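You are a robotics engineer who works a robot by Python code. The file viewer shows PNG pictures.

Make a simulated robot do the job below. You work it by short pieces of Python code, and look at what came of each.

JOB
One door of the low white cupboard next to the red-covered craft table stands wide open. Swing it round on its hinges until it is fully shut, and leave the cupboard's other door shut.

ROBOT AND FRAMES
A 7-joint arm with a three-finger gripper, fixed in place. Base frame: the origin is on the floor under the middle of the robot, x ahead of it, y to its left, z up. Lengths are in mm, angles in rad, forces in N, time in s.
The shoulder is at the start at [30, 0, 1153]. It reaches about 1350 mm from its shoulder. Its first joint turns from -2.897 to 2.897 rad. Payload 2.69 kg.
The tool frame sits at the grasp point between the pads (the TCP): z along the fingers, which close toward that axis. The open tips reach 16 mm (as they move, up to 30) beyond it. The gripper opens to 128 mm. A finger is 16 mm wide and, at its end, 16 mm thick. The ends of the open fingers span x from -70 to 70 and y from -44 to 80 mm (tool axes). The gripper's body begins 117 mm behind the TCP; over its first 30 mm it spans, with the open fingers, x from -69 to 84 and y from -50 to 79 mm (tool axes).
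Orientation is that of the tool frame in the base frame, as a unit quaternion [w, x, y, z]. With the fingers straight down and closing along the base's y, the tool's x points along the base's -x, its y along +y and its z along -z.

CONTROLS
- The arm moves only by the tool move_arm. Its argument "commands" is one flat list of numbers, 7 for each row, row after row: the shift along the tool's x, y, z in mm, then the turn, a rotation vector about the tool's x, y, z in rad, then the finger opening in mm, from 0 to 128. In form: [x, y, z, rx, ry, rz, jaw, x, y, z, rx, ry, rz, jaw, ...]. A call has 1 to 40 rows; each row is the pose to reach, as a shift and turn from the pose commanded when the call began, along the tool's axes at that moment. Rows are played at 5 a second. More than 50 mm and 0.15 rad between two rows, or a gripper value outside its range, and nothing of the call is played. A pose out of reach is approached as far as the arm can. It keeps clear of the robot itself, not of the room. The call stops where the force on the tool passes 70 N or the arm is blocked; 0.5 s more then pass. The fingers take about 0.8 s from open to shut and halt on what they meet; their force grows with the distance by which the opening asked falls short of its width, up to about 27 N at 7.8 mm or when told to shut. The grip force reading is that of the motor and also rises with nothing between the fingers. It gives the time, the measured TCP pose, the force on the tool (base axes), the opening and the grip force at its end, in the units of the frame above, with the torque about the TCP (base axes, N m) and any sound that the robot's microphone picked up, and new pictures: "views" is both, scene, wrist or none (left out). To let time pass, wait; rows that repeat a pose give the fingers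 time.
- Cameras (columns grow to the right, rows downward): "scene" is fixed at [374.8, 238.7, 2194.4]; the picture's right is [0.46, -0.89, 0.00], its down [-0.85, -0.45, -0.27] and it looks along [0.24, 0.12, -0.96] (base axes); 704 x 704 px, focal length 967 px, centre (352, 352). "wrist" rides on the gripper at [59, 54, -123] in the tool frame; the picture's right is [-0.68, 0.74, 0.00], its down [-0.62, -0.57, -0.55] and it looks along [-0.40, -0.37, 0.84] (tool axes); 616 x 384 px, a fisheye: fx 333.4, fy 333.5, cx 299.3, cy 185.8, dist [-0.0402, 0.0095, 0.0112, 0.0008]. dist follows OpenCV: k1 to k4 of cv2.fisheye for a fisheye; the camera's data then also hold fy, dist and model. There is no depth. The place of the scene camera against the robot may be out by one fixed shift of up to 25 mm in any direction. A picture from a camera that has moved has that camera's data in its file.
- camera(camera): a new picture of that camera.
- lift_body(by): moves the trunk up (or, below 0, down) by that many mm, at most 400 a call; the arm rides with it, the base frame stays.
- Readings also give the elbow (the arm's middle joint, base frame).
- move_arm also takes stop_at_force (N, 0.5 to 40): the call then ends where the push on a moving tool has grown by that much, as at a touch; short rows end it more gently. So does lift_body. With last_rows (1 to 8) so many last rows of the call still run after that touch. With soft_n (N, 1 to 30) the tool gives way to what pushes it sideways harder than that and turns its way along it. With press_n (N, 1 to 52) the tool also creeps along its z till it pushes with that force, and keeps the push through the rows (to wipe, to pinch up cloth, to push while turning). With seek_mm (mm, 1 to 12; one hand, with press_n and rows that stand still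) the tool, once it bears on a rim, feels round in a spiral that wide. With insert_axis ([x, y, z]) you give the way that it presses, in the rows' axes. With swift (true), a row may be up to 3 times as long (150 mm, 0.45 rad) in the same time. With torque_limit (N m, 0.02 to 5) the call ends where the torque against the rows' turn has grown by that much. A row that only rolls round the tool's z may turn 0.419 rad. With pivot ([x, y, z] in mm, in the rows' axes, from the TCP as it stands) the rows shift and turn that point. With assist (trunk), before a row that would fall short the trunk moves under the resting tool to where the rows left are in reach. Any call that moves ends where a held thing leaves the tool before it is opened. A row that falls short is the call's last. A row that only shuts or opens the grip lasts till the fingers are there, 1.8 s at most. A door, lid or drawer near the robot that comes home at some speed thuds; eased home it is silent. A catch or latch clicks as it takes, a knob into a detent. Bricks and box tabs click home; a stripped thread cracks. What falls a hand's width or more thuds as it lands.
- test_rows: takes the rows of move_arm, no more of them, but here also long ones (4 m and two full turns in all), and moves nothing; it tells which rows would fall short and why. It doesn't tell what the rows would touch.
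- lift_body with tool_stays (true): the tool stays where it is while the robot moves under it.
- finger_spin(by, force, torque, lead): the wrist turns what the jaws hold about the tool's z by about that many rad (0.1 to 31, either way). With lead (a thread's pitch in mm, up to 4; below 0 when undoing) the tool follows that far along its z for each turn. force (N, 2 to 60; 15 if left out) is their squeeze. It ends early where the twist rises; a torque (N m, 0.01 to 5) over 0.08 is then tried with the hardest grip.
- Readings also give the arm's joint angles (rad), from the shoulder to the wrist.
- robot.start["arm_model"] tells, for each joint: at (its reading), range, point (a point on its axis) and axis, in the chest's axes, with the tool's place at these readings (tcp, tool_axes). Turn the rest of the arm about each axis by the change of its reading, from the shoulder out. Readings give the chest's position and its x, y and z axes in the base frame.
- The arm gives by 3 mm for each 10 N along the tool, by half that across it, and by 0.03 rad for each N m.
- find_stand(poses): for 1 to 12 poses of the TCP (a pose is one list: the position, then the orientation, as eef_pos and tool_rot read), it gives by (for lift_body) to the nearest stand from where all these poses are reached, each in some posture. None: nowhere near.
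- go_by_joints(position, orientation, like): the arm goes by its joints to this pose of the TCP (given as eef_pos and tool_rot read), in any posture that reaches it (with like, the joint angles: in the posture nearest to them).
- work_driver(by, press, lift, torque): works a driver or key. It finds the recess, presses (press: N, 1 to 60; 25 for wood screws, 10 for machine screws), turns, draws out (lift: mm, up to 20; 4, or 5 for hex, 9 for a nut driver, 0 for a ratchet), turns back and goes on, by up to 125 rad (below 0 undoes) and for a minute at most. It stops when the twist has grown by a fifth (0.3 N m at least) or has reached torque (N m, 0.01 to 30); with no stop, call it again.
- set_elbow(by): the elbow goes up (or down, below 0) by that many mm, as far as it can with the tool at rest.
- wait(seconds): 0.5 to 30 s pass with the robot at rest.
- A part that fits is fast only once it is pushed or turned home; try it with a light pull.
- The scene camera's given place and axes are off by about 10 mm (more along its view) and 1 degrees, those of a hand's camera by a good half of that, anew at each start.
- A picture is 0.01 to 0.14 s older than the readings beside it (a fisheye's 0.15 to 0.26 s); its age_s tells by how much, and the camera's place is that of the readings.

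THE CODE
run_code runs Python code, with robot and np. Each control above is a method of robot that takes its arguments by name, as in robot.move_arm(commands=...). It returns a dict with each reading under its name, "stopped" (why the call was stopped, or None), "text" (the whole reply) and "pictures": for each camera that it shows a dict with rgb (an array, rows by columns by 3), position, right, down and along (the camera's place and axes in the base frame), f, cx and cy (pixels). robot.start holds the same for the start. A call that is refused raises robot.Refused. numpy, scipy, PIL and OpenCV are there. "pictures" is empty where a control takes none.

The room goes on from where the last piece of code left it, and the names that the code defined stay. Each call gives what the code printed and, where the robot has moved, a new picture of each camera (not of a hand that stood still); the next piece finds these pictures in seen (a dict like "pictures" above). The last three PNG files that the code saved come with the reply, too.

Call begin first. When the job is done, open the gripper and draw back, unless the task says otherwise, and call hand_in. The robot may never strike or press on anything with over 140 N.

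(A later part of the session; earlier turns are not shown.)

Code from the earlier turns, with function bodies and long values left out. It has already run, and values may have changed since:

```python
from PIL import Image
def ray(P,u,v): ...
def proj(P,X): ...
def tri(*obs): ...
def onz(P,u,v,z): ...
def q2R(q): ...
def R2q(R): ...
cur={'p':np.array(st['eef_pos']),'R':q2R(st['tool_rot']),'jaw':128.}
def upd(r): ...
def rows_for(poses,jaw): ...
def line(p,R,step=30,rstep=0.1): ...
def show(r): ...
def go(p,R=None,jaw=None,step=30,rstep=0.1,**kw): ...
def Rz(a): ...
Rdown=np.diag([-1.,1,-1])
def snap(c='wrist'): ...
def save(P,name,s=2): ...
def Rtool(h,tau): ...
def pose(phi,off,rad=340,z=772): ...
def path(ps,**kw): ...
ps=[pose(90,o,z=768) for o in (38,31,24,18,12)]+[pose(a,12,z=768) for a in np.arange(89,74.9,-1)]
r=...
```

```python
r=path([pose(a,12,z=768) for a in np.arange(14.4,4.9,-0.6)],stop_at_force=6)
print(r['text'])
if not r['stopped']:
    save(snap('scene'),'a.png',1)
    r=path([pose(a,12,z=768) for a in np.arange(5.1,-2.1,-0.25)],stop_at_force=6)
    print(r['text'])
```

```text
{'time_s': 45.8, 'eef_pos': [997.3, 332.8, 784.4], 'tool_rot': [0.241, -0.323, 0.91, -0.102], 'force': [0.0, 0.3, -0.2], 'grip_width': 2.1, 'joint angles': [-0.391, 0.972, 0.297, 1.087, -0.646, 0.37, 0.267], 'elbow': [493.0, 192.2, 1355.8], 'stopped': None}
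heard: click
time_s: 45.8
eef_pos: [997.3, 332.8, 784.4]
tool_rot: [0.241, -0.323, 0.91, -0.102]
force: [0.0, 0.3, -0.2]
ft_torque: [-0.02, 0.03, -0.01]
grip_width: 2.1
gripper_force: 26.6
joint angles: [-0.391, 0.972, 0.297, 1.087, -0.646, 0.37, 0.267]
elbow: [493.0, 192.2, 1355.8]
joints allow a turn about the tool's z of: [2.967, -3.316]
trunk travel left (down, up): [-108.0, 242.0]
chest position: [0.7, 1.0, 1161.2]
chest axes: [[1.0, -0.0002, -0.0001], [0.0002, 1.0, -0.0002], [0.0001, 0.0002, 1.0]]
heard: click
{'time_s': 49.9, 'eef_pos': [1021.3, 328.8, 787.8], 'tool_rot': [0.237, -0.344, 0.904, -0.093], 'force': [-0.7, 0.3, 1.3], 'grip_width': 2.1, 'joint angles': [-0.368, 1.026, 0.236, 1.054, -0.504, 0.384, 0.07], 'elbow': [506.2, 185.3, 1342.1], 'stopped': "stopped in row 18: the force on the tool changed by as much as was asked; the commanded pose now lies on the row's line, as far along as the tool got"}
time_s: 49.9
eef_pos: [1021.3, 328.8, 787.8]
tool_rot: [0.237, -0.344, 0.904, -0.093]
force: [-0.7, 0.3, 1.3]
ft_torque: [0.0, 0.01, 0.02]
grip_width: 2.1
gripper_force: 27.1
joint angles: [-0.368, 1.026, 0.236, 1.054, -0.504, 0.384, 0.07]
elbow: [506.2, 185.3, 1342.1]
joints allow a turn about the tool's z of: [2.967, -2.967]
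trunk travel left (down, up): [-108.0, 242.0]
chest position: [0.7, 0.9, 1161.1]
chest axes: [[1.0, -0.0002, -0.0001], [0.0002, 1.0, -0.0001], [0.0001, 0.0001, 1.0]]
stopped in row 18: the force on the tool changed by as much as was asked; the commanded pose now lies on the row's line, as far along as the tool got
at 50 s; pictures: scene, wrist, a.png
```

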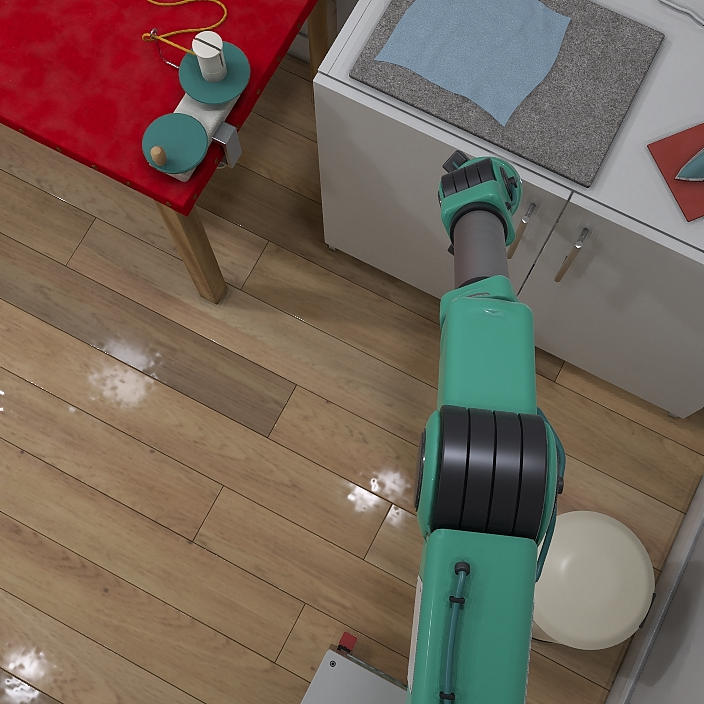

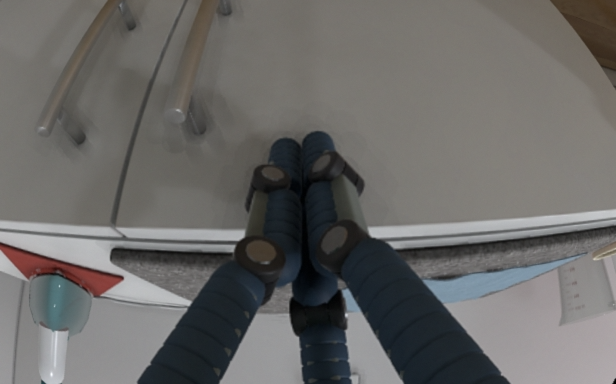

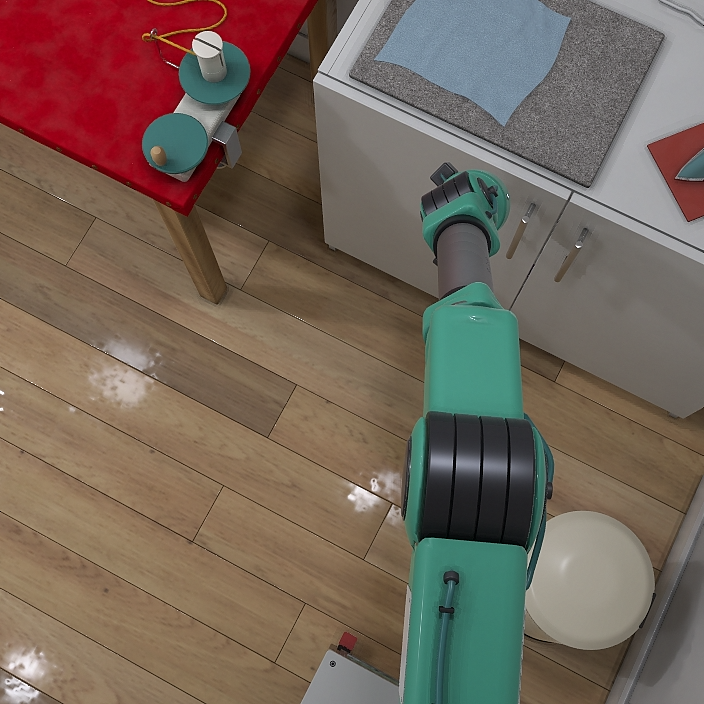

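```python
go(cur['p']+np.array([-120,0,40]),step=15)
go([760,330,950],Rdown,step=20,rstep=0.07)
go(cur['p'],jaw=128)
go([660,400,1000],Rz(0.6)@Rdown,step=20,rstep=0.07)
r=robot.wait(seconds=3);print(r['text'])
S9=snap('scene');W9=snap()
Image.fromarray(S9['rgb'][40:340,290:704]).resize((1242,900),Image.LANCZOS).save('a.png')
save(W9,'b.png')
```

```text
{'time_s': 52.1, 'eef_pos': [904.1, 329.2, 827.0], 'tool_rot': [0.238, -0.344, 0.904, -0.093], 'force': [-0.2, -0.4, -0.6], 'grip_width': 2.1, 'joint angles': [-0.422, 0.702, 0.466, 1.292, -0.806, 0.29, 0.429], 'elbow': [439.0, 186.2, 1441.1], 'stopped': None}
{'time_s': 55.1, 'eef_pos': [757.5, 329.3, 951.5], 'tool_rot': [0.001, 0.001, 1.0, 0.0], 'force': [-0.1, 0.0, -0.5], 'grip_width': 2.1, 'joint angles': [-0.426, 0.572, 0.295, 1.435, -0.002, 0.838, 0.428], 'elbow': [385.5, 160.7, 1536.2], 'stopped': None}
{'time_s': 56.4, 'eef_pos': [757.7, 330.9, 950.4], 'tool_rot': [0.0, 0.001, 1.0, 0.0], 'force': [0.4, 0.3, 0.3], 'grip_width': 128.0, 'joint angles': [-0.426, 0.574, 0.293, 1.431, 0.0, 0.841, 0.428], 'elbow': [384.7, 160.7, 1536.3], 'stopped': None}
{'time_s': 58.7, 'eef_pos': [659.2, 400.4, 997.0], 'tool_rot': [-0.001, -0.296, 0.955, -0.003], 'force': [0.8, 0.6, -0.4], 'grip_width': 128.0, 'joint angles': [-0.569, 0.435, 0.311, 1.553, -0.009, 0.845, -0.026], 'elbow': [314.6, 183.2, 1578.8], 'stopped': None}
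time_s: 61.7
eef_pos: [659.6, 400.2, 997.1]
tool_rot: [0.0, -0.295, 0.955, -0.004]
force: [-0.2, 0.3, 0.3]
mean force: [0.0, 0.13, -0.03]
ft_torque: [0.01, 0.01, 0.02]
grip_width: 128.0
gripper_force: 0.1
joint angles: [-0.567, 0.435, 0.311, 1.552, -0.007, 0.846, -0.028]
elbow: [312.7, 178.2, 1581.2]
trunk travel left (down, up): [-108.0, 242.0]
chest position: [0.7, 0.9, 1161.1]
chest axes: [[1.0, -0.0002, -0.0001], [0.0002, 1.0, -0.0001], [0.0001, 0.0001, 1.0]]
at 62 s; pictures: scene, wrist, a.png, b.png
```

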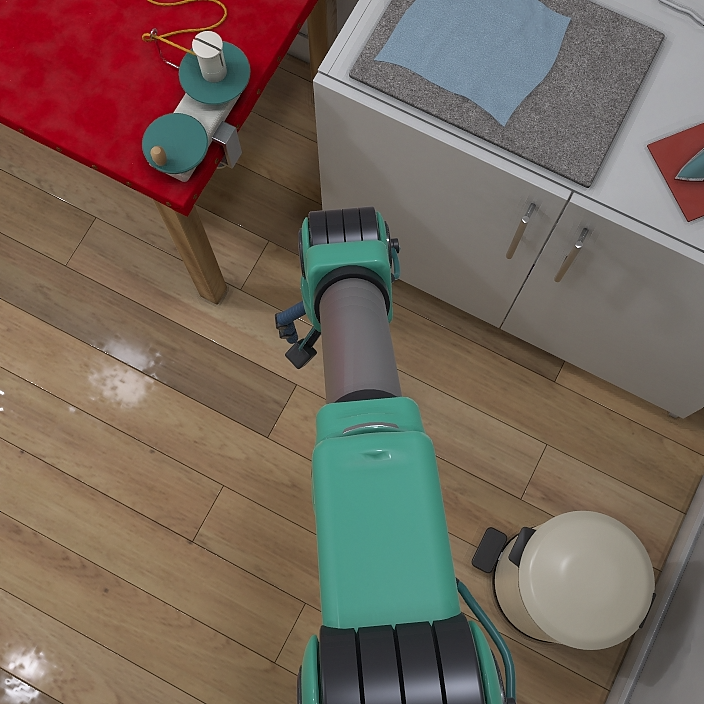

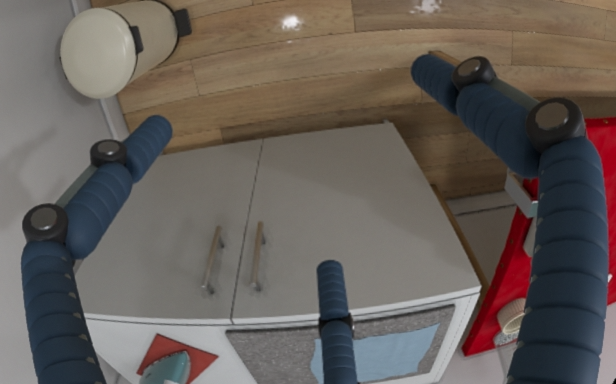

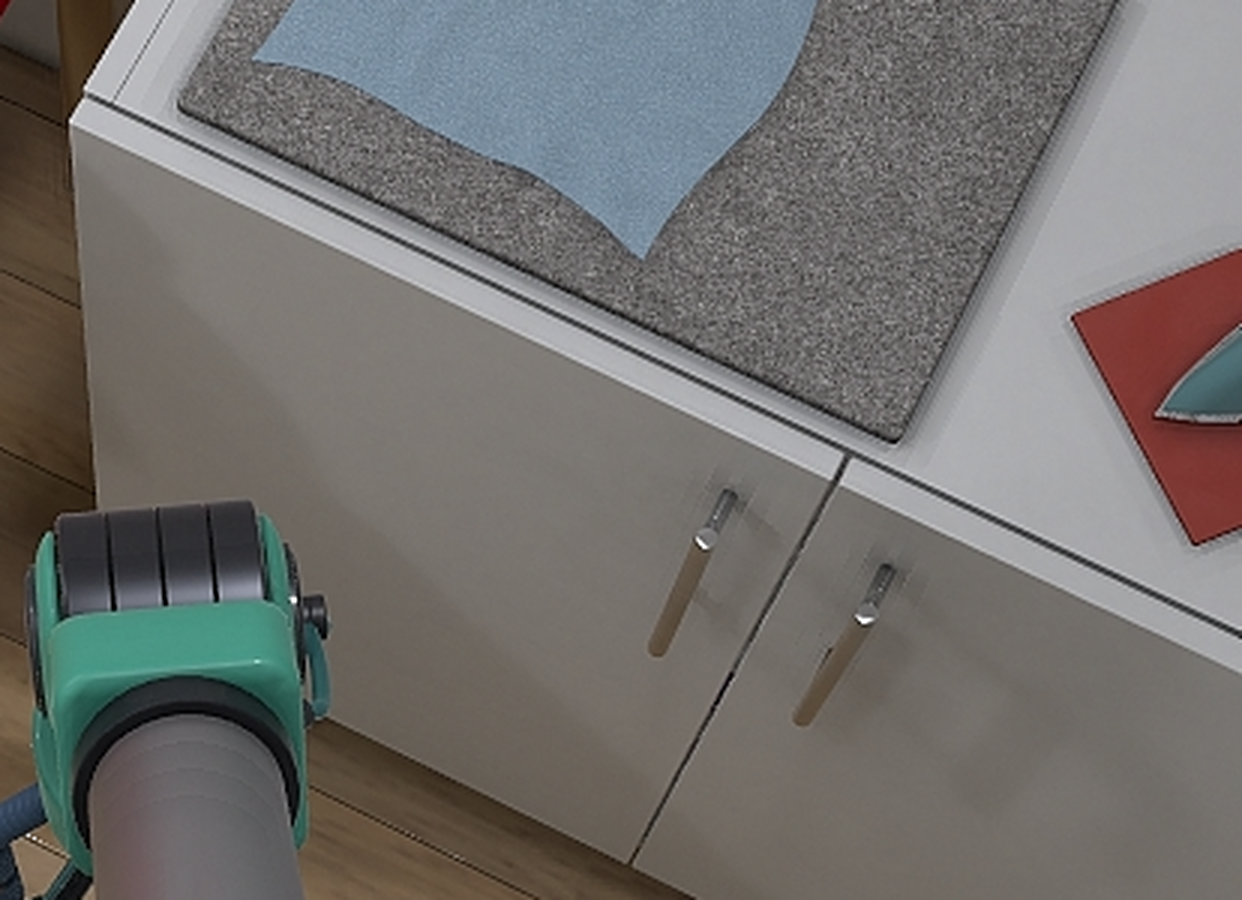

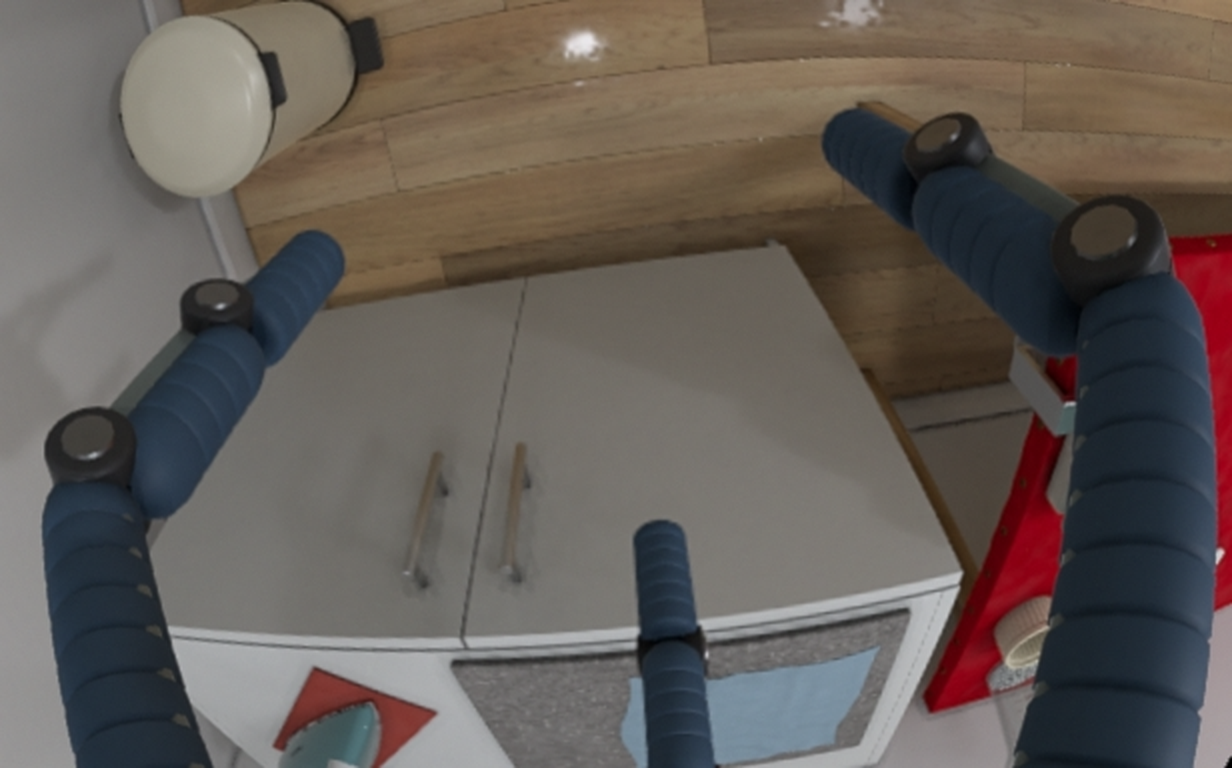

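Request:
hand_in()

```text
Handed in.
```

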